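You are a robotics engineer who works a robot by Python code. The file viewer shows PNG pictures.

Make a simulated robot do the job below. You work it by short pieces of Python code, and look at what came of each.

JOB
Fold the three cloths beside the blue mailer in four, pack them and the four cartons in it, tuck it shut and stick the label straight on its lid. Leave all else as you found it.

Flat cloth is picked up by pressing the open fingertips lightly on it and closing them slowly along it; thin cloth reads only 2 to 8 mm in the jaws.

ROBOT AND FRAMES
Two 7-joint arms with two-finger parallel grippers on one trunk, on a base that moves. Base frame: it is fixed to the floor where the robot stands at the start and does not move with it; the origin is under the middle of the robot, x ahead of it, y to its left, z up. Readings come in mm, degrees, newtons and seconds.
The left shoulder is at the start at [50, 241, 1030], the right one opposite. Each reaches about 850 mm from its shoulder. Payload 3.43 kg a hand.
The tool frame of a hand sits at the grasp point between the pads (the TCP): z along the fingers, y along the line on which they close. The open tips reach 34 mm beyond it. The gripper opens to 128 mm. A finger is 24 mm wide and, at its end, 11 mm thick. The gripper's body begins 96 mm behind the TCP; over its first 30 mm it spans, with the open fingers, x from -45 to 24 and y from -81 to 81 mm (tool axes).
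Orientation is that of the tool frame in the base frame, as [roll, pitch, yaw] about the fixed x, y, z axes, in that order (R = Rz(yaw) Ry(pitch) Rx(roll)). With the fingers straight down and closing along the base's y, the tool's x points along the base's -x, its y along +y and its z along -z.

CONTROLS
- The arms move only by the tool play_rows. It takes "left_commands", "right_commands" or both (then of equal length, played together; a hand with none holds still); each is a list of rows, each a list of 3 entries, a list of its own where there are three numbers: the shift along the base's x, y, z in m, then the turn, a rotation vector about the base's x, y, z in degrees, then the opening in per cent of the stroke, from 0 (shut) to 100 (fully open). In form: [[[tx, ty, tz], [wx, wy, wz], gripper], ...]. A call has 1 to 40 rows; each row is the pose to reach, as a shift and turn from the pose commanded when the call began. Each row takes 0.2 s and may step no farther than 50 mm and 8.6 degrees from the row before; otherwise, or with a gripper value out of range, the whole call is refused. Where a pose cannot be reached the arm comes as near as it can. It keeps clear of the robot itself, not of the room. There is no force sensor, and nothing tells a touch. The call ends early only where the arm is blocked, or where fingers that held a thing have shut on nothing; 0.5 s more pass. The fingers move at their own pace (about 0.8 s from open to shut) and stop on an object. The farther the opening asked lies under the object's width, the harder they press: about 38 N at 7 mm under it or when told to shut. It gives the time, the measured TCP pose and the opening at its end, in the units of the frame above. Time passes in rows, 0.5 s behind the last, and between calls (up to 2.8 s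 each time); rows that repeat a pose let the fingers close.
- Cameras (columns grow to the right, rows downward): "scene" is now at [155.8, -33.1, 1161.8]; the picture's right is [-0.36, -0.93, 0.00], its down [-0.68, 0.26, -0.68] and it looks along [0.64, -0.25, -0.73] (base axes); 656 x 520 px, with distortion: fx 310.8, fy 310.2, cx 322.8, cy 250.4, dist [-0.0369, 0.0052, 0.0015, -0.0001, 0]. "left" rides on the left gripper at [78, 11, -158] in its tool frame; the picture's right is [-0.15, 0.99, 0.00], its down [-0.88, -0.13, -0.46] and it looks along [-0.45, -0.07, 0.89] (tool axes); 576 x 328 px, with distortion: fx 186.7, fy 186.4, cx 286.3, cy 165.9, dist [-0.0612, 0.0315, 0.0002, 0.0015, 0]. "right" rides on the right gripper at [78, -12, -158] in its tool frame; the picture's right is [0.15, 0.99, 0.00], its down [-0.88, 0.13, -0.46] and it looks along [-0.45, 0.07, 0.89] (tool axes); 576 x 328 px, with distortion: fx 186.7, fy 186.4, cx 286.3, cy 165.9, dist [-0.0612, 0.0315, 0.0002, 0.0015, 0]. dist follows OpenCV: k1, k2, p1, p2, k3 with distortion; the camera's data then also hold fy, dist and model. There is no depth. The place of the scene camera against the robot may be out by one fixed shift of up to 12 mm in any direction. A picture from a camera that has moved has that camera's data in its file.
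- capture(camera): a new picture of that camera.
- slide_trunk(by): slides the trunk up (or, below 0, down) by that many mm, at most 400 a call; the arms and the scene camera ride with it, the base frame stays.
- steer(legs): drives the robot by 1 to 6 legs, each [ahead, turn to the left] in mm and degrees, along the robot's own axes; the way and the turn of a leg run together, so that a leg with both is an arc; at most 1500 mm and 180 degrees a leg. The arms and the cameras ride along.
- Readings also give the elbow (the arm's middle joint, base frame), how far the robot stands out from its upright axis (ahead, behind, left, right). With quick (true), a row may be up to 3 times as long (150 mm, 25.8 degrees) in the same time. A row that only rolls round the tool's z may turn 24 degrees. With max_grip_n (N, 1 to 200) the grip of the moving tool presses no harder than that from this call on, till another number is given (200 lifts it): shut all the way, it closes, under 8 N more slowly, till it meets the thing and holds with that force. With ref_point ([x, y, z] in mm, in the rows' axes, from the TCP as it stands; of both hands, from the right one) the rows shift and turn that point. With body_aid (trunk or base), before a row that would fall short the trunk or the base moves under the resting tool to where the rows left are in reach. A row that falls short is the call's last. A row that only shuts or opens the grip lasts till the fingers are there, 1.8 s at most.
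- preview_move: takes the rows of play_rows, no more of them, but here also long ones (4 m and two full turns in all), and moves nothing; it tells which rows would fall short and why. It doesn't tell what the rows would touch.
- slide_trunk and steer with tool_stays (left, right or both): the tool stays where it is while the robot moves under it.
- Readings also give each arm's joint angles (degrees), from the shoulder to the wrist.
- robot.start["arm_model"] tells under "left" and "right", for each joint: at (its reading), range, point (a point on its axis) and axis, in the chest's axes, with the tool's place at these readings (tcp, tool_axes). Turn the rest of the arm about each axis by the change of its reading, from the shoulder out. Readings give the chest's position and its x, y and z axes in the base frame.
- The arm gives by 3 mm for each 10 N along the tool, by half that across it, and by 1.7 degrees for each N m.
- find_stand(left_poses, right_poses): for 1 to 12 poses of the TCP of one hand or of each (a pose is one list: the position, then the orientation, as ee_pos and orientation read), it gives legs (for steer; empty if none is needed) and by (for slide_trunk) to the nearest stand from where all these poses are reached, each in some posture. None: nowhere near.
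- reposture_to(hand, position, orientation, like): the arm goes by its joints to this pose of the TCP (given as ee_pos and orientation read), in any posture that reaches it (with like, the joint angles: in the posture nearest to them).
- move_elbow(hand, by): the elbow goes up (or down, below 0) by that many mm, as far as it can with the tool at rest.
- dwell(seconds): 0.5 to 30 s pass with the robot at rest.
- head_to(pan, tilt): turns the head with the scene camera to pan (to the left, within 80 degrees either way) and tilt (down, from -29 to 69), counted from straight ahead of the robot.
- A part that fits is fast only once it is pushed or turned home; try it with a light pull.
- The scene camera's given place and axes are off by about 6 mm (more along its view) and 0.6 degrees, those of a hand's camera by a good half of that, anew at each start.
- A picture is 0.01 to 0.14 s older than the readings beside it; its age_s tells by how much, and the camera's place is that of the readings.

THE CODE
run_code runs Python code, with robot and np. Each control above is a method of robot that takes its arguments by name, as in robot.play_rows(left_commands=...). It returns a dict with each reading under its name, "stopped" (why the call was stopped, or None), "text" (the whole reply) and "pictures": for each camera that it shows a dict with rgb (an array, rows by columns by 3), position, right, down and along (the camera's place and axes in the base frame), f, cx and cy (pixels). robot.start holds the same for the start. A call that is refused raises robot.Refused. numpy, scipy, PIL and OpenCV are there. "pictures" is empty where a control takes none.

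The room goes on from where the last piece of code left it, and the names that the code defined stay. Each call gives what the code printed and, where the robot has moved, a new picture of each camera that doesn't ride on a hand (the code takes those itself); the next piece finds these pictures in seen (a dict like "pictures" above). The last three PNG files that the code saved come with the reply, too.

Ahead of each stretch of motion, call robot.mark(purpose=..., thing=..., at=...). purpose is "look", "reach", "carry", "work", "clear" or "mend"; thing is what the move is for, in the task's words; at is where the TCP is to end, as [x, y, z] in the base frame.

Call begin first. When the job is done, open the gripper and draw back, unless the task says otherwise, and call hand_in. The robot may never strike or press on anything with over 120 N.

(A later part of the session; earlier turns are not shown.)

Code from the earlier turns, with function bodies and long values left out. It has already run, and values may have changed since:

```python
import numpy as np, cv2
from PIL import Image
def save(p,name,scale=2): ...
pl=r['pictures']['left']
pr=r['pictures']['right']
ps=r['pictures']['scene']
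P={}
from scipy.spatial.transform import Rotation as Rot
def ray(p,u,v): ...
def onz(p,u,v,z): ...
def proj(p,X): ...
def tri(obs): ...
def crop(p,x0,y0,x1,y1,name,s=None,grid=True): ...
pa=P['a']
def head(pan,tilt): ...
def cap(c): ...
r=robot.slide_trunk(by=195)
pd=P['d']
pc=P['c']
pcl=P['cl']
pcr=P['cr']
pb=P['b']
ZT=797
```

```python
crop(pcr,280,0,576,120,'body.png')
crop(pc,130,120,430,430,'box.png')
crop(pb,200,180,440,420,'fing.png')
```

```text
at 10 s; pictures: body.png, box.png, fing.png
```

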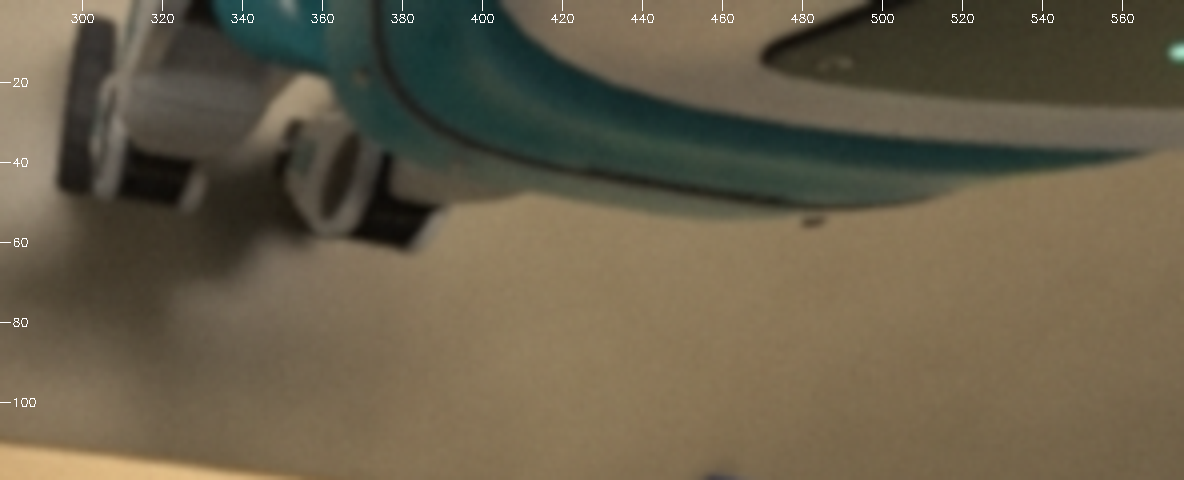

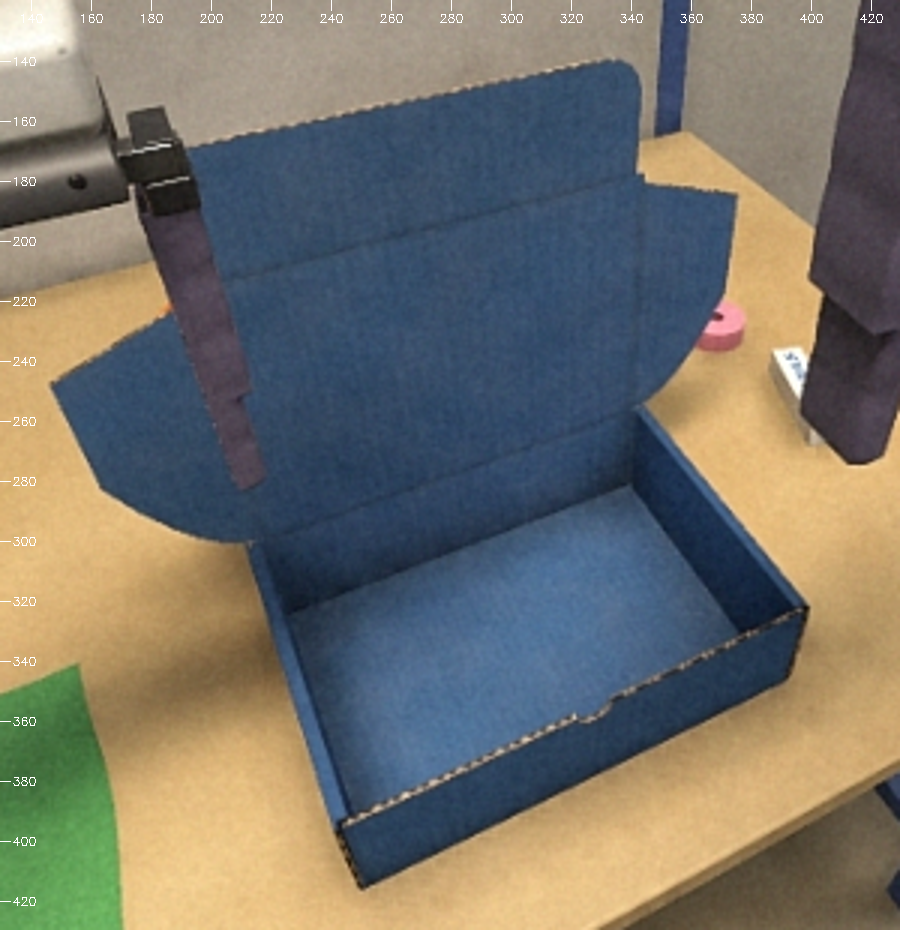

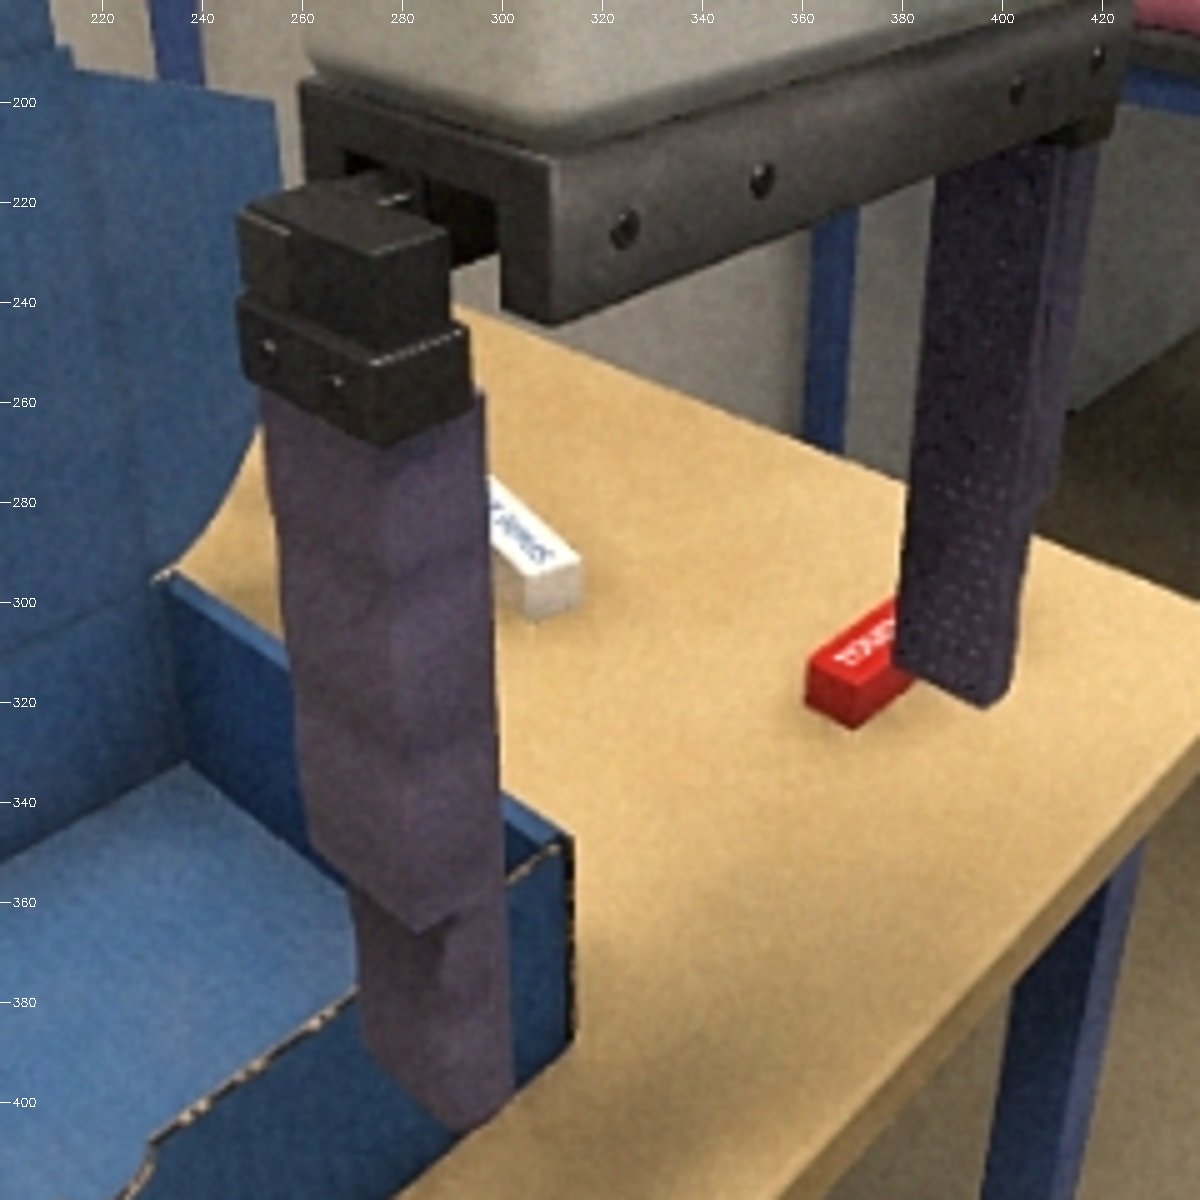

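```python
print('rknee',tri([(pl,217,28),(pr,319,72)]),'lknee',tri([(pl,300,12),(pr,386,82)]))
print('rknee hi',tri([(pcl,240,2),(pcr,317,51)]))
for z in (700,750,800,850,900,950,1000): print(z,onz(pr,440,53,z).round(0),onz(pr,480,51,z).round(0))
def sheet(items,name,half=14,s=9,cols=5):
    tiles=[]
    for it in items:
        lab,p,u,v=it
        x0,y0=int(round(u))-half,int(round(v))-half
        im=np.array(Image.fromarray(p['rgb']).crop((x0,y0,x0+2*half+1,y0+2*half+1)).resize(((2*half+1)*s,)*2,Image.BICUBIC)).astype(float)
        g=im.mean(); im=np.clip(im*(120/max(g,30))**0.7,0,255).astype(np.uint8)
        X,Y=int((u-x0+.5)*s),int((v-y0+.5)*s)
        cv2.circle(im,(X,Y),2,(255,0,0),-1)
        for k in range(2*half+1):
            if (x0+k)%5==0: cv2.line(im,(int((k+.5)*s),0),(int((k+.5)*s),6),(255,255,255),1); cv2.putText(im,str(x0+k),(int((k+.5)*s)-10,16),0,0.33,(255,255,255),1)
            if (y0+k)%5==0: cv2.line(im,(0,int((k+.5)*s)),(6,int((k+.5)*s)),(255,255,255),1); cv2.putText(im,str(y0+k),(7,int((k+.5)*s)+3),0,0.33,(255,255,255),1)
        cv2.putText(im,lab,(30,im.shape[0]-6),0,0.5,(255,255,0),1)
        tiles.append(np.pad(im,((1,1),(1,1),(0,0))))
    while len(tiles)%cols: tiles.append(np.zeros_like(tiles[0]))
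    Image.fromarray(np.vstack([np.hstack(tiles[i:i+cols]) for i in range(0,len(tiles),cols)])).save(name)
PIC=dict(s=ps,a=pa,b=pb,c=pc,d=pd,l=pl,r=pr,cl=pcl,cr=pcr)
OBS={
'gNR':dict(s=(145.3,370.3),a=(386.3,402.8),c=(176.8,467.5),d=(402.5,450.5),l=(329.3,72.5),r=(426,170.3),cl=(312,72.3),cr=(387.3,142.3)),
'gFR':dict(s=(136.5,235.5),a=(437.5,289),c=(156,341.3),d=(462.7,352),l=(342,206.5),cl=(324.5,163.8)),
'gNL':dict(a=(238.7,325.5),d=(296,363),l=(526,22.5),r=(525,177),cl=(419,48.3),cr=(456,148.3)),
'gFL':dict(a=(322,249.3),d=(367,295.8),c=(14.5,397),l=(470,185),cl=(409,148),cr=(424.5,204.5)),
'tNR':dict(s=(622,227),b=(456,307),c=(541.5,308),r=(70.5,104.5),cr=(140,94.5)),
}
it=[(k+' '+c,PIC[c],*uv) for k in OBS for c,uv in OBS[k].items()]
sheet(it[:16],'k1.png',cols=4); sheet(it[16:],'k2.png',cols=4)
```

```text
rknee (array([ 198.7, -132.5,  416.4]), [8.7, 8.7]) lknee (array([196.4, 124.7, 423.1]), [12.9, 12.9])
rknee hi (array([  79.3, -105.6,  308.7]), [14.1, 14.1])
700 [117.  95. 700.] [102. 181. 700.]
750 [126.  61. 750.] [113. 138. 750.]
800 [135.  26. 800.] [124.  94. 800.]
850 [145.  -9. 850.] [135.  51. 850.]
900 [154. -43. 900.] [146.   7. 900.]
950 [164. -78. 950.] [157. -36. 950.]
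1000 [ 173. -113. 1000.] [ 168.  -79. 1000.]
at 10 s; pictures: k1.png, k2.png
```

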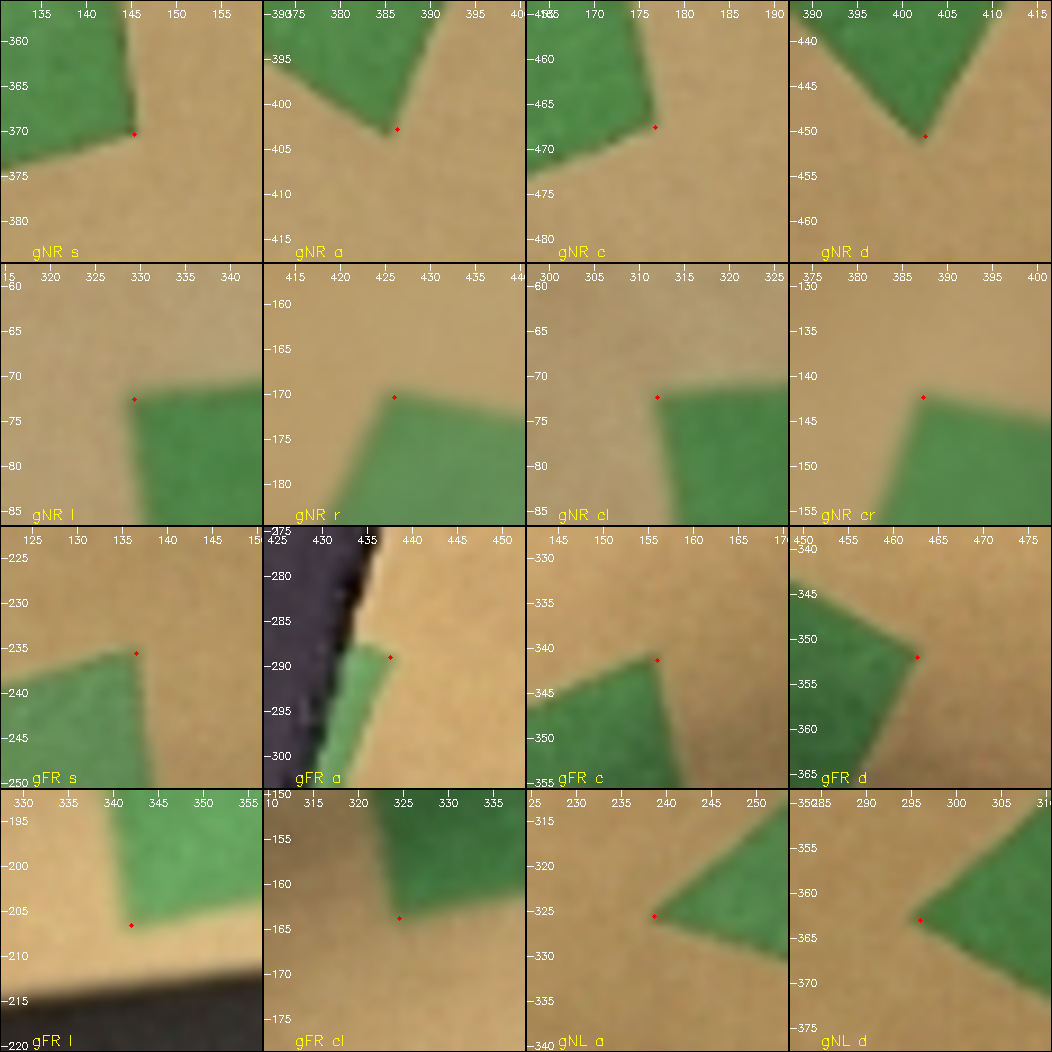

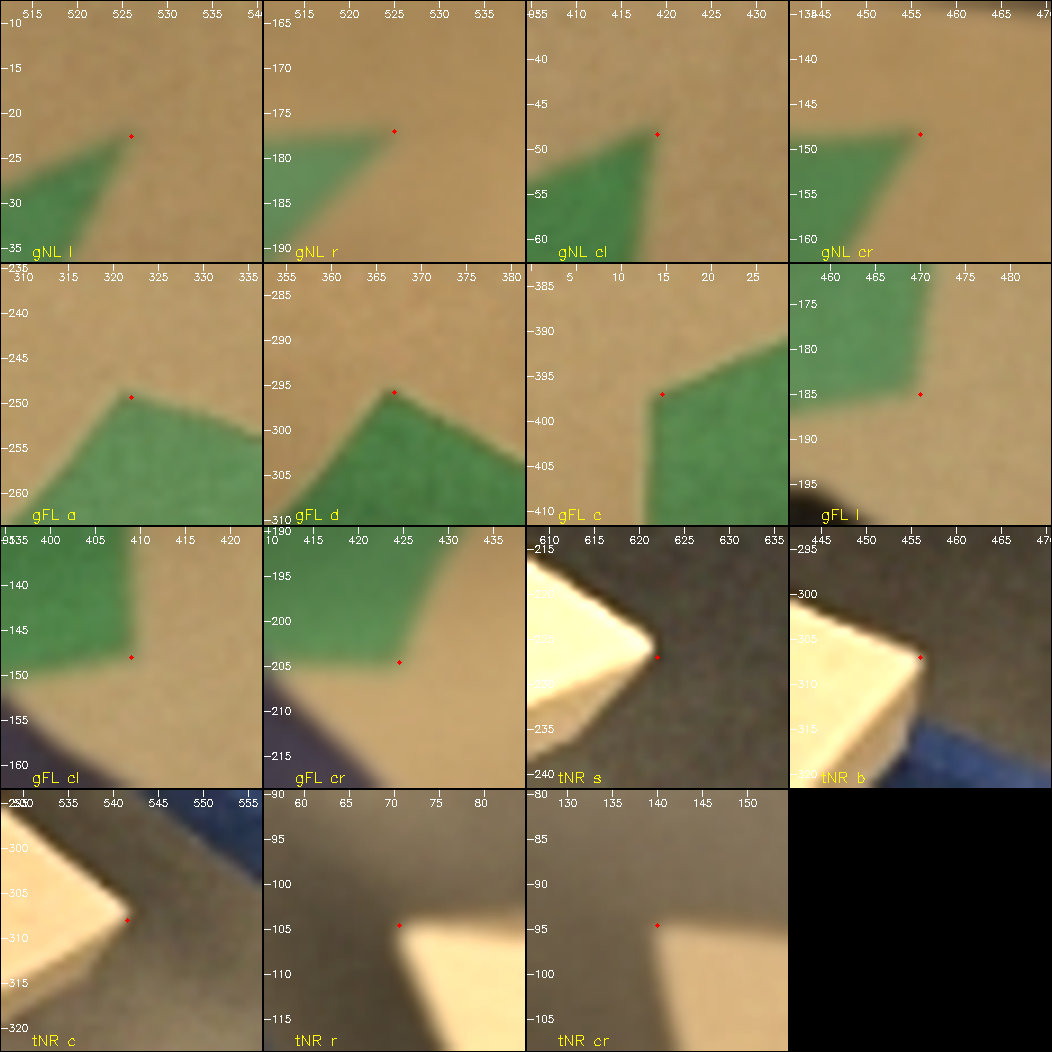

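```python
from scipy.optimize import least_squares
OBS={
'gNR':dict(s=(145.6,370.5),a=(385.5,403.7),c=(176.8,467.7),d=(402.3,451.4),l=(328.4,71.8),r=(425.6,169.3),cl=(311.3,71.5),cr=(386.8,141.7)),
'gFR':dict(s=(136.3,235.0),a=(437.9,288.6),c=(155.7,340.6),d=(462.9,351.8),l=(341.3,207.0),cl=(324.2,164.3)),
'gNL':dict(a=(238.0,325.7),d=(294.9,362.7),l=(526.6,21.5),r=(524.9,176.9),cl=(419,47.5),cr=(456.1,147.6)),
'gFL':dict(a=(321.3,248.7),d=(366.4,295.0),c=(13.7,397),l=(469.4,184.3),cl=(409.2,147.5),cr=(424.8,205.2)),
'tNR':dict(s=(622.3,225.8),b=(456.8,306.9),c=(542.2,307.1),r=(70.3,104.0),cr=(139.6,94.2)),
}
CAM=dict(s='scene',a='scene',b='scene',c='scene',d='scene',l='left',cl='left',r='right',cr='right')
HEAD={k:0.0 for k in CAM}
CAL=dict(scene=np.zeros(9),left=np.zeros(6),right=np.zeros(6))
def corr(p,cam,heading=0.0,cal=None):
    c=(cal or CAL)[cam]
    R=np.array([p['right'],p['down'],p['along']],float).T
    U,_,Vt=np.linalg.svd(R);R=U@Vt
    pos=np.array(p['position'],float)+R@c[:3]
    if cam=='scene': pos=pos+Rot.from_euler('z',heading,degrees=True).apply(c[6:9])
    R=R@Rot.from_rotvec(np.radians(c[3:6])).as_matrix()
    q=dict(p);q.update(position=pos,right=R[:,0],down=R[:,1],along=R[:,2]);return q
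def bundle(OBS,flat,zprior=None,extra=None):
    names=list(OBS)
    X0=np.array([tri([(PIC[c],*uv) for c,uv in OBS[n].items()])[0] for n in names])
    def unpack(x): return dict(scene=x[:9],left=x[9:15],right=x[15:21]),x[21],x[22:].reshape(-1,3)
    def f(x):
        cal,zt,X=unpack(x);res=[]
        Q={k:corr(PIC[k],CAM[k],HEAD[k],cal) for k in PIC}
        for n,Xi in zip(names,X):
            for c,uv in OBS[n].items(): res+=list((proj(Q[c],Xi)[0]-uv)/0.5)
            if n in flat: res.append((Xi[2]-zt-flat[n])/0.5)
        res+=list(cal['scene']/np.array([3,3,5,.4,.4,.4,6,6,6]))
        for h in('left','right'): res+=list(cal[h]/np.array([2,2,3,.25,.25,.25]))
        if zprior: res.append((zt-zprior[0])/zprior[1])
        if extra: res+=list(extra(Q))
        return np.array(res)
    s=least_squares(f,np.r_[np.zeros(21),797,X0.ravel()],loss='soft_l1',f_scale=2)
    cal,zt,X=unpack(s.x)
    C=np.linalg.inv(s.jac.T@s.jac)
    print('rms',np.sqrt(np.mean(s.fun**2)).round(2),'zt',zt.round(1),'+-',np.sqrt(C[21,21]).round(1))
    for k in cal: print(k,cal[k].round(2))
    for n,Xi in zip(names,X): print(n,Xi.round(1))
    return cal,zt,dict(zip(names,X))
FLAT=dict(gNR=1.5,gFR=1.5,gNL=1.5,gFL=1.5,tNR=0)
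cal,zt,XX=bundle(OBS,FLAT)
```

```text
rms 0.54 zt 803.0 +- 2.3
scene [-4.17 -1.41 -3.05 -0.2   0.48  0.24  2.37  4.72  1.86]
left [-1.01 -1.22 -0.63  0.07  0.12  0.31]
right [ 0.15  1.02  0.96 -0.27  0.38 -0.02]
gNR [367.9 117.5 804.6]
gFR [619.7 130.8 804.5]
gNL [352.8 366.1 804.4]
gFL [604.2 379.  804.6]
tNR [ 333.7 -675.   802.9]
at 10 s; pictures: none, as the robot has not moved
```

```python
CAL=cal; ZT=802.0
AM=robot.start['arm_model']
def fk(h,q,full=False):
    m=AM[h];R=np.eye(3);t=np.zeros(3);pts=[];axs=[]
    for i in range(7):
        a=np.array(m['axis'][i]);a=a/np.linalg.norm(a);p=np.array(m['point'][i])
        pts.append(R@p+t);axs.append(R@a)
        Ri=Rot.from_rotvec(a*np.radians(q[i]-m['at'][i])).as_matrix()
        t=R@(p-Ri@p)+t;R=R@Ri
    T=np.array(m['tool_axes']).T
    U,_,Vt=np.linalg.svd(T);T=U@Vt
    pos=R@np.array(m['tcp'])+t
    return (pos,R@T,np.array(pts),np.array(axs)) if full else (pos,R@T)
def ik(h,pos,R,q0,it=60,w=0.0):
    # pos,R in chest frame
    q=np.array(q0,float);rg=np.array(AM[h]['range']);mid=rg.mean(1);hf=(rg[:,1]-rg[:,0])/2
    for k in range(it):
        p,Rc,pts,axs=fk(h,q,True)
        e=np.r_[pos-p,300*Rot.from_matrix(R@Rc.T).as_rotvec()]
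        J=np.vstack([np.cross(axs,p-pts).T,300*axs.T])
        Ji=J.T@np.linalg.inv(J@J.T+100*np.eye(6))
        s=(q-mid)/hf
        dq=np.degrees(Ji@e)+(np.eye(7)-Ji@J)@(-6*s**5)*(k<it-10)
        m=np.abs(dq).max()
        if m>12:dq*=12/m
        q=np.clip(q+dq,rg[:,0]+1,rg[:,1]-1)
    p,Rc=fk(h,q)
    return q,np.linalg.norm(pos-p),np.degrees(Rot.from_matrix(R@Rc.T).magnitude())
def Rdown(yaw=0,tx=0,ty=0):
    # default: fingers down, closing along base y, camera toward the robot; yaw about z, then tilt about base x / y
    R0=np.diag([-1.,1,-1])
    return (Rot.from_euler('y',ty,degrees=True)*Rot.from_euler('x',tx,degrees=True)*Rot.from_euler('z',yaw,degrees=True)).as_matrix()@R0
def reach(h,pos,R,base,zc,q0=None):
    Rb=Rot.from_euler('z',base[2],degrees=True).as_matrix()
    p=Rb.T@(np.array(pos,float)-[base[0],base[1],zc])
    q,e,a=ik(h,p,Rb.T@R,q0 if q0 is not None else AM[h]['at'])
    return q.round(0),round(e,1),round(a,1)
for base in [(80,400,2),(60,250,2)]:
  for zc in (1120,1220):
    print(base,zc)
    for h,p in [('left',(590,365,836)),('right',(605,145,836)),('left',(360,352,836)),('right',(375,130,836)),('left',(590,690,836)),('right',(580,470,836)),('left',(365,705,836)),('right',(355,485,836))]:
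        for yaw in ((0,-90) if h=='left' else (0,90)):
            print('  ',h,p,yaw,*reach(h,p,Rdown(yaw),base,zc))
```

```text
(80, 400, 2) 1120
   left (590, 365, 836) 0 [  89.   -3.  -99.   61.  -87.   82. -118.] 0.0 0.0
   left (590, 365, 836) -90 [  87.   -3.  -96.   61.  -90.   84. -171.] 0.3 37.2
   right (605, 145, 836) 0 [ -65.  144.   41.   87.  -65.   60. -142.] 0.1 0.0
   right (605, 145, 836) 90 [ -65.  133.   63.   87.  -74.   71. -171.] 115.5 62.2
   left (360, 352, 836) 0 [  95.    0. -103.  111.  -90.   76.  -72.] 0.0 0.0
   left (360, 352, 836) -90 [  94.    0. -102.  111.  -90.   77. -162.] 0.0 0.0
   right (375, 130, 836) 0 [ -38.  123.   17.  141.  -92.   55. -111.] 0.0 0.0
   right (375, 130, 836) 90 [ -36.  126.   15.  141.  -91.   52. -171.] 0.3 29.5
   left (590, 690, 836) 0 [  89.   46.  -97.   86.  -90.   82. -142.] 0.0 0.0
   left (590, 690, 836) -90 [  89.   46.  -97.   86.  -90.   82. -171.] 0.4 60.5
   right (580, 470, 836) 0 [ -65.  146.   64.   86.  -72.   64. -104.] 254.9 32.2
   right (580, 470, 836) 90 [ -65.  146.   70.   86.  -73.   67. -171.] 261.6 52.5
   left (365, 705, 836) 0 [  82.   79.  -94.  138.  -99.   84. -122.] 0.0 0.0
   left (365, 705, 836) -90 [  95.   78. -107.  138.  -99.   81. -171.] 0.3 40.9
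   right (355, 485, 836) 0 [-65. 146.  71. 122. -86.  63. -60.] 210.3 34.9
   right (355, 485, 836) 90 [ -65.  146.   71.  122.  -86.   63. -150.] 210.5 34.9
(80, 400, 2) 1220
   left (590, 365, 836) 0 [  77.   -6.  -99.   53.  -96.   76. -122.] 0.0 0.0
   left (590, 365, 836) -90 [  79.   -6. -104.   53.  -91.   73. -171.] 0.3 40.3
   right (605, 145, 836) 0 [ -65.  146.   31.   83.  -60.   44. -145.] 87.1 10.0
   right (605, 145, 836) 90 [ -65.  133.   58.   85.  -71.   59. -171.] 205.7 68.2
   left (360, 352, 836) 0 [  78.    0. -108.  105. -106.   76.  -73.] 0.0 0.0
   left (360, 352, 836) -90 [  84.   -2. -113.  105. -102.   69. -162.] 0.0 0.0
   right (375, 130, 836) 0 [ -61.  133.   17.  133. -114.   40.  -94.] 0.0 0.0
   right (375, 130, 836) 90 [ -57.  146.    7.  133. -118.   27. -171.] 0.8 2.0
   left (590, 690, 836) 0 [  77.   43.  -98.   80.  -97.   72. -143.] 0.0 0.0
   left (590, 690, 836) -90 [  84.   42. -108.   80.  -91.   68. -171.] 0.4 61.5
   right (580, 470, 836) 0 [-65. 146.  56.  88. -78.  52. -99.] 308.7 36.7
   right (580, 470, 836) 90 [ -65.  146.   60.   88.  -76.   53. -171.] 311.6 53.6
   left (365, 705, 836) 0 [  66.   74.  -98.  131. -116.   72. -121.] 0.0 0.0
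   left (365, 705, 836) -90 [ 115.   61. -146.  130. -108.   50. -171.] 61.0 32.0
   right (355, 485, 836) 0 [ -65.  146.   60.  124. -103.   56.  -51.] 274.8 40.8
   right (355, 485, 836) 90 [ -65.  146.   60.  124. -103.   56. -141.] 274.8 40.8
(60, 250, 2) 1120
   left (590, 365, 836) 0 [  90.   20.  -99.   75.  -88.   81. -127.] 0.0 0.0
   left (590, 365, 836) -90 [  88.   20.  -96.   76.  -90.   83. -171.] 0.3 45.6
   right (605, 145, 836) 0 [ -65.  146.   54.   81.  -67.   64. -128.] 128.5 16.4
   right (605, 145, 836) 90 [ -65.  146.   69.   81.  -72.   71. -171.] 167.7 55.9
   left (360, 352, 836) 0 [  94.   31. -104.  129.  -95.   79.  -84.] 0.0 0.0
   left (360, 352, 836) -90 [  98.   30. -108.  129.  -94.   75. -171.] 0.0 2.6
   right (375, 130, 836) 0 [-65. 146.  54. 132. -89.  60. -85.] 10.4 2.0
   right (375, 130, 836) 90 [ -65.  146.   55.  132.  -89.   60. -171.] 10.8 6.1
   left (590, 690, 836) 0 [  87.   53.  -94.   68.  -89.   83. -167.] 0.0 0.0
   left (590, 690, 836) -90 [  87.   53.  -94.   68.  -89.   83. -171.] 0.6 86.2
   right (580, 470, 836) 0 [-65. 146.  68.  80. -72.  63. -94.] 409.6 48.0
   right (580, 470, 836) 90 [ -65.  146.   72.   79.  -72.   65. -171.] 410.3 60.1
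   left (365, 705, 836) 0 [  78.   95.  -88.  120.  -94.   81. -157.] 0.0 0.0
   left (365, 705, 836) -90 [  87.   95.  -97.  120.  -95.   81. -171.] 0.5 75.7
   right (355, 485, 836) 0 [-65. 146.  74. 110. -84.  62. -56.] 359.4 51.3
   right (355, 485, 836) 90 [ -65.  146.   75.  110.  -84.   63. -146.] 359.9 51.3
(60, 250, 2) 1220
   left (590, 365, 836) 0 [  79.   17. -100.   69.  -96.   74. -129.] 0.0 0.0
   left (590, 365, 836) -90 [  82.   17. -106.   69.  -91.   70. -171.] 0.3 47.5
   right (605, 145, 836) 0 [ -65.  146.   45.   81.  -68.   50. -126.] 196.1 23.0
   right (605, 145, 836) 90 [ -65.  146.   61.   82.  -71.   57. -171.] 238.4 59.3
   left (360, 352, 836) 0 [  77.   30. -108.  122. -113.   76.  -85.] 0.0 0.0
   left (360, 352, 836) -90 [  91.   24. -122.  122. -108.   63. -170.] 0.0 0.0
   right (375, 130, 836) 0 [ -65.  146.   41.  127. -105.   47.  -76.] 94.6 13.9
   right (375, 130, 836) 90 [ -65.  146.   41.  127. -105.   47. -166.] 94.6 13.9
   left (590, 690, 836) 0 [  75.   49.  -93.   60.  -92.   73. -170.] 0.0 0.0
   left (590, 690, 836) -90 [  77.   49.  -97.   61.  -89.   71. -171.] 0.7 88.6
   right (580, 470, 836) 0 [-65. 146.  61.  83. -78.  53. -89.] 453.1 51.1
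   right (580, 470, 836) 90 [ -65.  146.   63.   83.  -78.   53. -171.] 452.1 58.5
   left (365, 705, 836) 0 [  64.   89.  -93.  113. -103.   64. -154.] 0.0 0.0
   left (365, 705, 836) -90 [  80.   89. -110.  113. -103.   64. -171.] 0.5 73.1
   right (355, 485, 836) 0 [ -57.  146.   28.  120.    1.  -12. -122.] 389.8 86.4
   right (355, 485, 836) 90 [ -65.  146.   66.  114.  -98.   56. -136.] 412.5 55.7
at 10 s; pictures: none, as the robot has not moved
```

```python
crop(pd,470,250,656,520,'k1.png')
crop(ps,110,0,450,330,'k2.png')
crop(pb,0,120,330,520,'k3.png')
```

```text
at 10 s; pictures: k1.png, k2.png, k3.png
```

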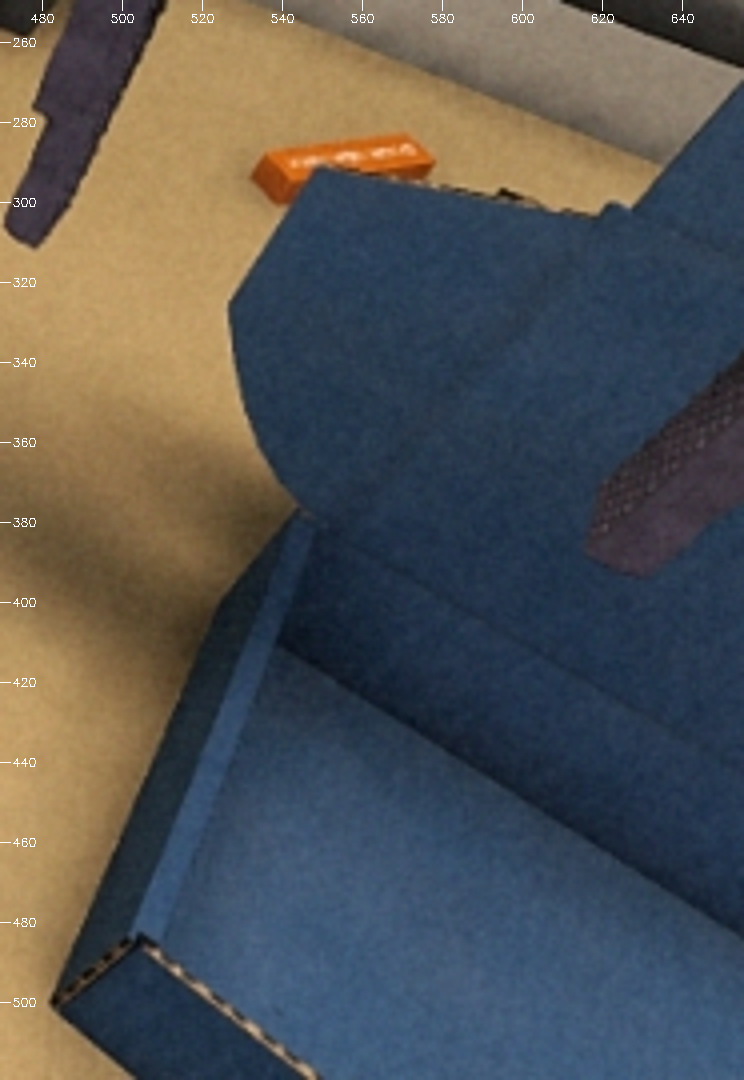

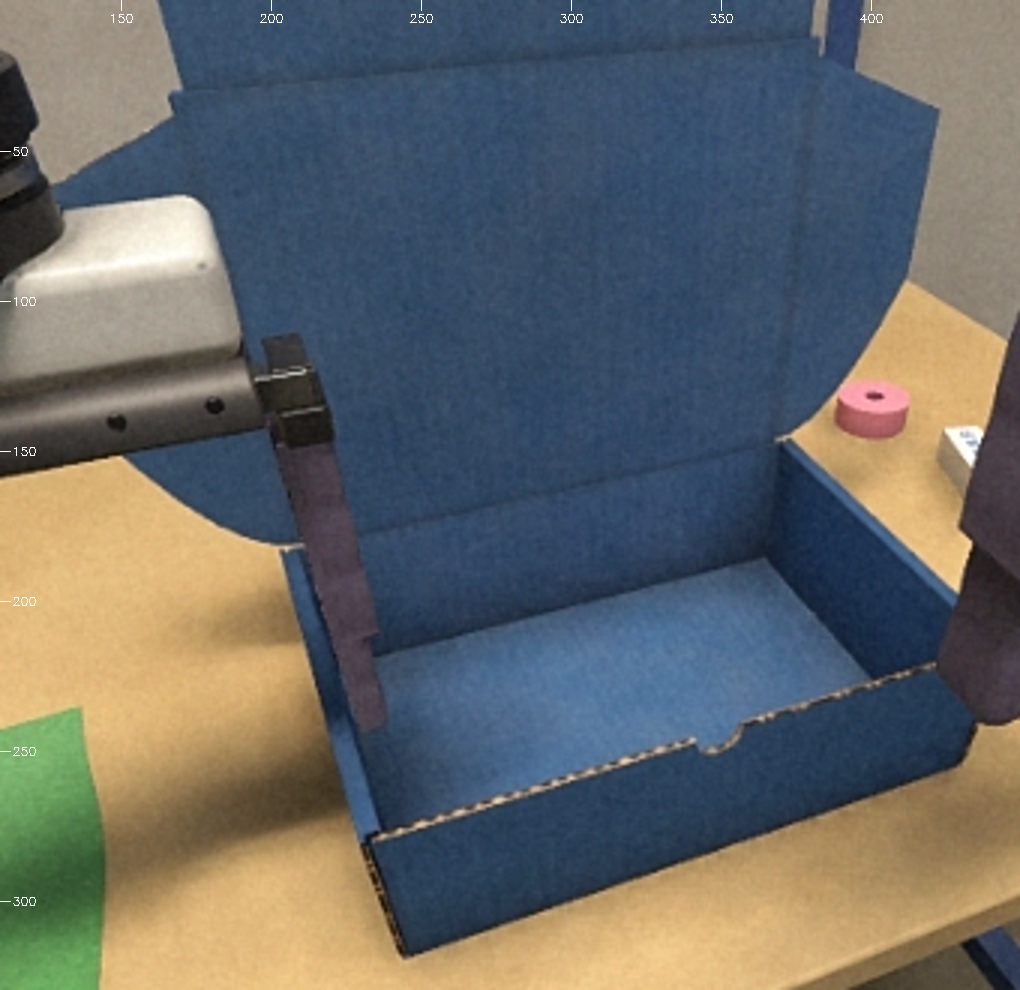

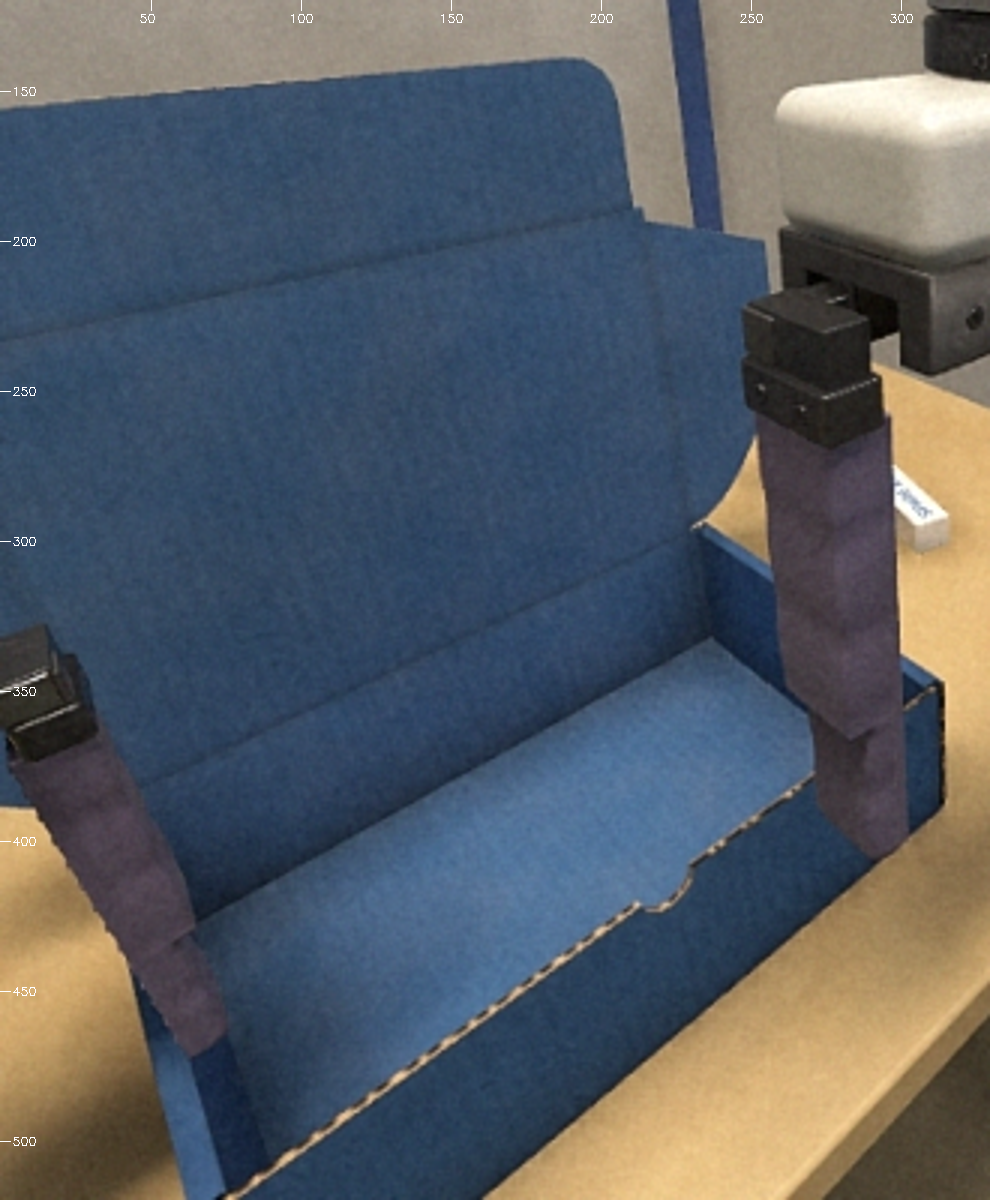

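```python
OBS.update({
'bFLbot':dict(s=(244.7,318),c=(250.5,415),d=(482.3,499.8),a=(494,443.5)),
'bFRbot':dict(s=(430.3,254),c=(392,346),b=(314,387)),
'bFLtop':dict(s=(233.8,278.7),c=(243.6,393.5),d=(504.3,484),a=(523.5,406.5)),
'bFRtop':dict(c=(397.5,322.3),b=(311.5,348.5)),
'inBR':dict(s=(365,186),c=(339.3,281.3),b=(236.3,332)),
'bBLtop':dict(s=(203.3,183),c=(212,301),d=(544,377.3),a=(536,290)),
'bBRtop':dict(s=(373,146.3),c=(344,254.7),b=(235.3,294)),
'lidTL':dict(s=(166.2,30),d=(622.3,299.5)),
'lidTR':dict(s=(382.3,12),c=(343.7,177),b=(213.3,188.7)),
'wingRtop':dict(s=(422.5,35.7),c=(375.3,184),b=(254,199.7)),
'wingRlow':dict(s=(412.3,91.5),c=(371,217)),
'wingLtop':dict(c=(146.3,247.3),d=(549,291)),
'wingLlow':dict(c=(162.7,282.3),d=(526.5,325.3)),
'flapTR':dict(c=(336,139.3),b=(194,138.7)),
})
FLAT.update(bFLbot=0,bFRbot=0,inBR=3)
cal,zt,XX=bundle(OBS,FLAT); CAL=cal
```

```text
rms 0.54 zt 803.9 +- 2.2
scene [-4.8  -2.98 -4.03 -0.28  0.57  0.18  2.87  4.74  0.33]
left [-1.23 -1.23 -0.84  0.09  0.07  0.3 ]
right [ 0.33  1.12  0.82 -0.26  0.36 -0.01]
gNR [367.7 117.  805.5]
gFR [618.7 130.  805.4]
gNL [352.6 364.7 805.3]
gFL [603.2 377.5 805.5]
tNR [ 333.3 -674.4  803.8]
bFLbot [395.7  -7.7 803.9]
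bFRbot [ 403.  -305.2  804. ]
bFLtop [397.3 -10.  885.5]
bFRtop [ 403.5 -301.7  886.3]
inBR [ 601.4 -288.7  806.9]
bBLtop [596.9  -1.6 889.3]
bBRtop [ 607.4 -300.1  886.2]
lidTL [ 601.4  -12.5 1087.5]
lidTR [ 607.6 -287.8 1086.9]
wingRtop [ 607.1 -360.2 1054.7]
wingRlow [ 604.5 -359.3  975.6]
wingLtop [ 596.3   60.6 1054.7]
wingLlow [591.5  61.2 979.4]
flapTR [ 603.7 -267.8 1163.2]
at 10 s; pictures: none, as the robot has not moved
```

```python
from scipy.interpolate import PchipInterpolator
from scipy.spatial.transform import Slerp
ST={}; CMD={}; GR=dict(left=128.0,right=128.0)
def E2R(e): return Rot.from_euler('xyz',e,degrees=True).as_matrix()
def R2E(R): return Rot.from_matrix(R).as_euler('xyz',degrees=True)
def upd(r,sync=()):
    for k,v in r.items():
        if k not in('pictures','text','arm_model'): ST[k]=v
    for h in sync: CMD[h]=(np.array(ST[h+'_ee_pos'],float),E2R(ST[h+'_orientation']))
def meas(h): return np.array(ST[h+'_ee_pos'],float),E2R(ST[h+'_orientation'])
def show():
    for h in('left','right'):
        p,R=meas(h)
        print(h,'pos',p,'err',(p-CMD[h][0]).round(1),'ang',round(np.degrees(Rot.from_matrix(R@CMD[h][1].T).magnitude()),1),'w',ST[h+'_width'],'q',np.round(ST[h+'_joint angles']).astype(int).tolist(),'elb',ST[h+'_elbow'])
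    print('t',ST['time_s'],'chest',ST['chest position'],'base',ST['robot x, y, heading'],'stopped',ST['stopped'])
def traj(h,wps,start=None):
    """wps: (pos or None, R or None, opening mm or None, rows). Smooth interpolation; returns the list of absolute poses."""
    p,R=start[:2] if start else CMD[h]; g=start[2] if start else GR[h]
    T=[0];Ps=[np.array(p,float)];Rs=[R];Gs=[g]
    for w in wps:
        Ps.append(Ps[-1] if w[0] is None else np.array(w[0],float));Rs.append(Rs[-1] if w[1] is None else w[1]);Gs.append(Gs[-1] if w[2] is None else w[2]);T.append(T[-1]+w[3])
    t=np.arange(1,T[-1]+1)
    Pt=PchipInterpolator(T,np.array(Ps))(t) if len(T)>2 else np.array([Ps[0]+(Ps[1]-Ps[0])*k/T[1] for k in t])
    Rt=Slerp(T,Rot.from_matrix(np.array(Rs)))(t).as_matrix()
    return list(zip(Pt,Rt,np.interp(t,T,Gs)))
def torows(h,tr):
    p0,R0=CMD[h]
    return [[((p-p0)/1000).tolist(),Rot.from_matrix(R@R0.T).as_rotvec(degrees=True).tolist(),float(np.clip(g/1.28,0,100))] for p,R,g in tr]
def steps(h,tr):
    p,R=CMD[h];a=b=0
    for p1,R1,g in tr:
        a=max(a,np.linalg.norm(p1-p));b=max(b,np.degrees(Rot.from_matrix(R1@R.T).magnitude()));p,R=p1,R1
    return round(a,1),round(b,1)
def pack(L,Rr):
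    trs={h:list(t) for h,t in(('left',L),('right',Rr)) if t}
    n=max(len(t) for t in trs.values())
    for t in trs.values(): t+=[t[-1]]*(n-len(t))
    return trs,n
def prev(L=None,R=None):
    trs,n=pack(L,R)
    print('rows',n,{h:steps(h,t) for h,t in trs.items()})
    r=robot.preview_move(**{h+'_commands':torows(h,t) for h,t in trs.items()}); print(r['text']); return r
def play(L=None,R=None,quiet=False,**kw):
    trs,n=pack(L,R)
    for h,t in trs.items():
        s=steps(h,t); assert kw.get('quick') or (s[0]<=50 and s[1]<=8.6),(h,s)
    for i in range(0,n,40):
        r=robot.play_rows(**{h+'_commands':torows(h,t[i:i+40]) for h,t in trs.items()},**kw)
        upd(r)
        for h,t in trs.items(): e=t[i:i+40][-1];CMD[h]=(e[0],e[1]);GR[h]=e[2]
        if r['stopped']:
            print('STOPPED',r['text']); upd(r,sync=list(trs)); break
    if not quiet: show()
    return r
def heading(): 
    a=np.array(ST['chest axes'])[0]; return np.degrees(np.arctan2(a[1],a[0]))
RAW={}
def shot(c,name=None):
    p=cap(c); q=corr(p,c,heading()); q['raw']=p; q['cam']=c; q['hd']=heading(); q['st']=dict(ST)
    if name: RAW[name]=q
    return q
r=robot.preview_move(left_commands=[[[0,0,0],[0,0,0],100]]); print(r['text'])
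# state as last read
ST.update({'left_ee_pos':[438.1,47.2,1137.6],'left_orientation':[-180.0,-0.1,179.9],'right_ee_pos':[287.3,-236.7,1228.6],'right_orientation':[-179.9,-0.1,179.9]})
upd({},sync=('left','right'))
def torobot(p,R,base,zc,mirror=False):
    Rb=Rot.from_euler('z',base[2],degrees=True).as_matrix()
    p=Rb.T@(np.array(p,float)-[base[0],base[1],zc]);R=Rb.T@R
    if mirror:
        M=np.diag([1,-1,1.]);p=M@p;R=M@R@M
    return p+[0,0,1224.5],R
QN=[90,20,-95,85,-88,81,-30]
base=(20,420,-4);zc=1160
for h,seq in (('left',[((590,365,838),Rdown(93,-12,0)),((490,358,945),Rdown(93,-12,-15)),((385,352,845),Rdown(93,-12,-30))]),('right',[((605,143,838),Rdown(-87,0,0)),((505,137,945),Rdown(-87,0,-15)),((400,130,845),Rdown(-87,0,-30))])):
    tr=[]
    for p,R in seq:
        print(h,*reach(h,p,R,base,zc,QN))
        tr.append((*torobot(p,R,base,zc,h=='right'),30))
    prev(L=tr)
```

```text
every row is in reach
left [ 81.   4. -92.  52. -88.  73. -36.] 0.0 0.0
left [ 97.  16. -96.  99. -99.  72.   1.] 0.0 0.0
left [  89.    7. -113.  121. -136.   78.   39.] 0.0 0.0
rows 3 {'left': (np.float64(277.9), np.float64(97.6))}
every row is in reach
right [ 84.  26. -95.  55. -90.  80. -68.] 0.0 0.0
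right [ 95.  54. -94. 108. -99.  80. -43.] 0.0 0.0
right [  66.   73.  -92.  138. -142.   67.  -22.] 0.0 0.0
rows 3 {'left': (np.float64(343.4), np.float64(83.1))}
every row is in reach
at 10 s; pictures: scene
```

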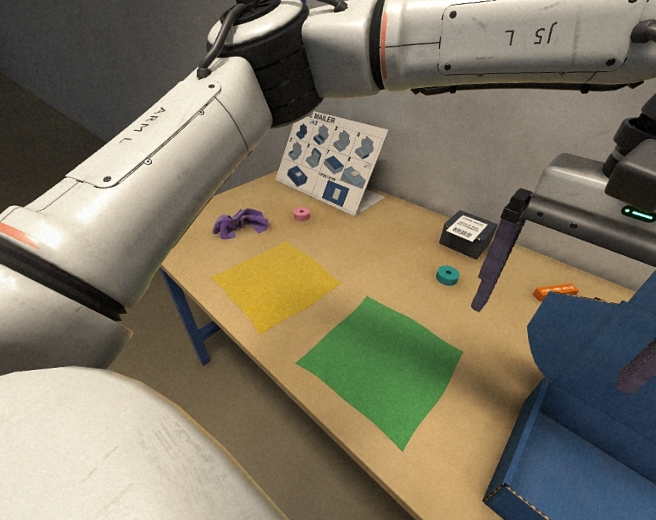

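```python
robot.mark(purpose='reach',thing='the cloths',at=[460,436,1138])
r=robot.steer(legs=[[0,87],[420,0],[0,-91]]); upd(r,sync=('left','right')); show()
r=robot.head_to(pan=-15,tilt=48); upd(r)
e=shot('scene','e'); el=shot('left','el'); er=shot('right','er')
save(e,'s.png'); save(el,'l.png'); save(er,'r.png')
```

```text
left pos [ 453.8  471.7 1137.5] err [0. 0. 0.] ang 0.0 w 128.1 q [112, 19, -91, 90, -69, 96, -108] elb [346.0, 749.0, 1335.0]
right pos [ 302.4  189.  1229.9] err [0. 0. 0.] ang 0.0 w 128.1 q [-8, 132, 46, 120, -38, 93, -128] elb [107.0, -37.0, 1437.0]
t 19.8 chest [16.0, 427.0, 1224.6] base [15.7, 426.8, -0.2] stopped None
at 21 s; pictures: scene, s.png, l.png, r.png
```

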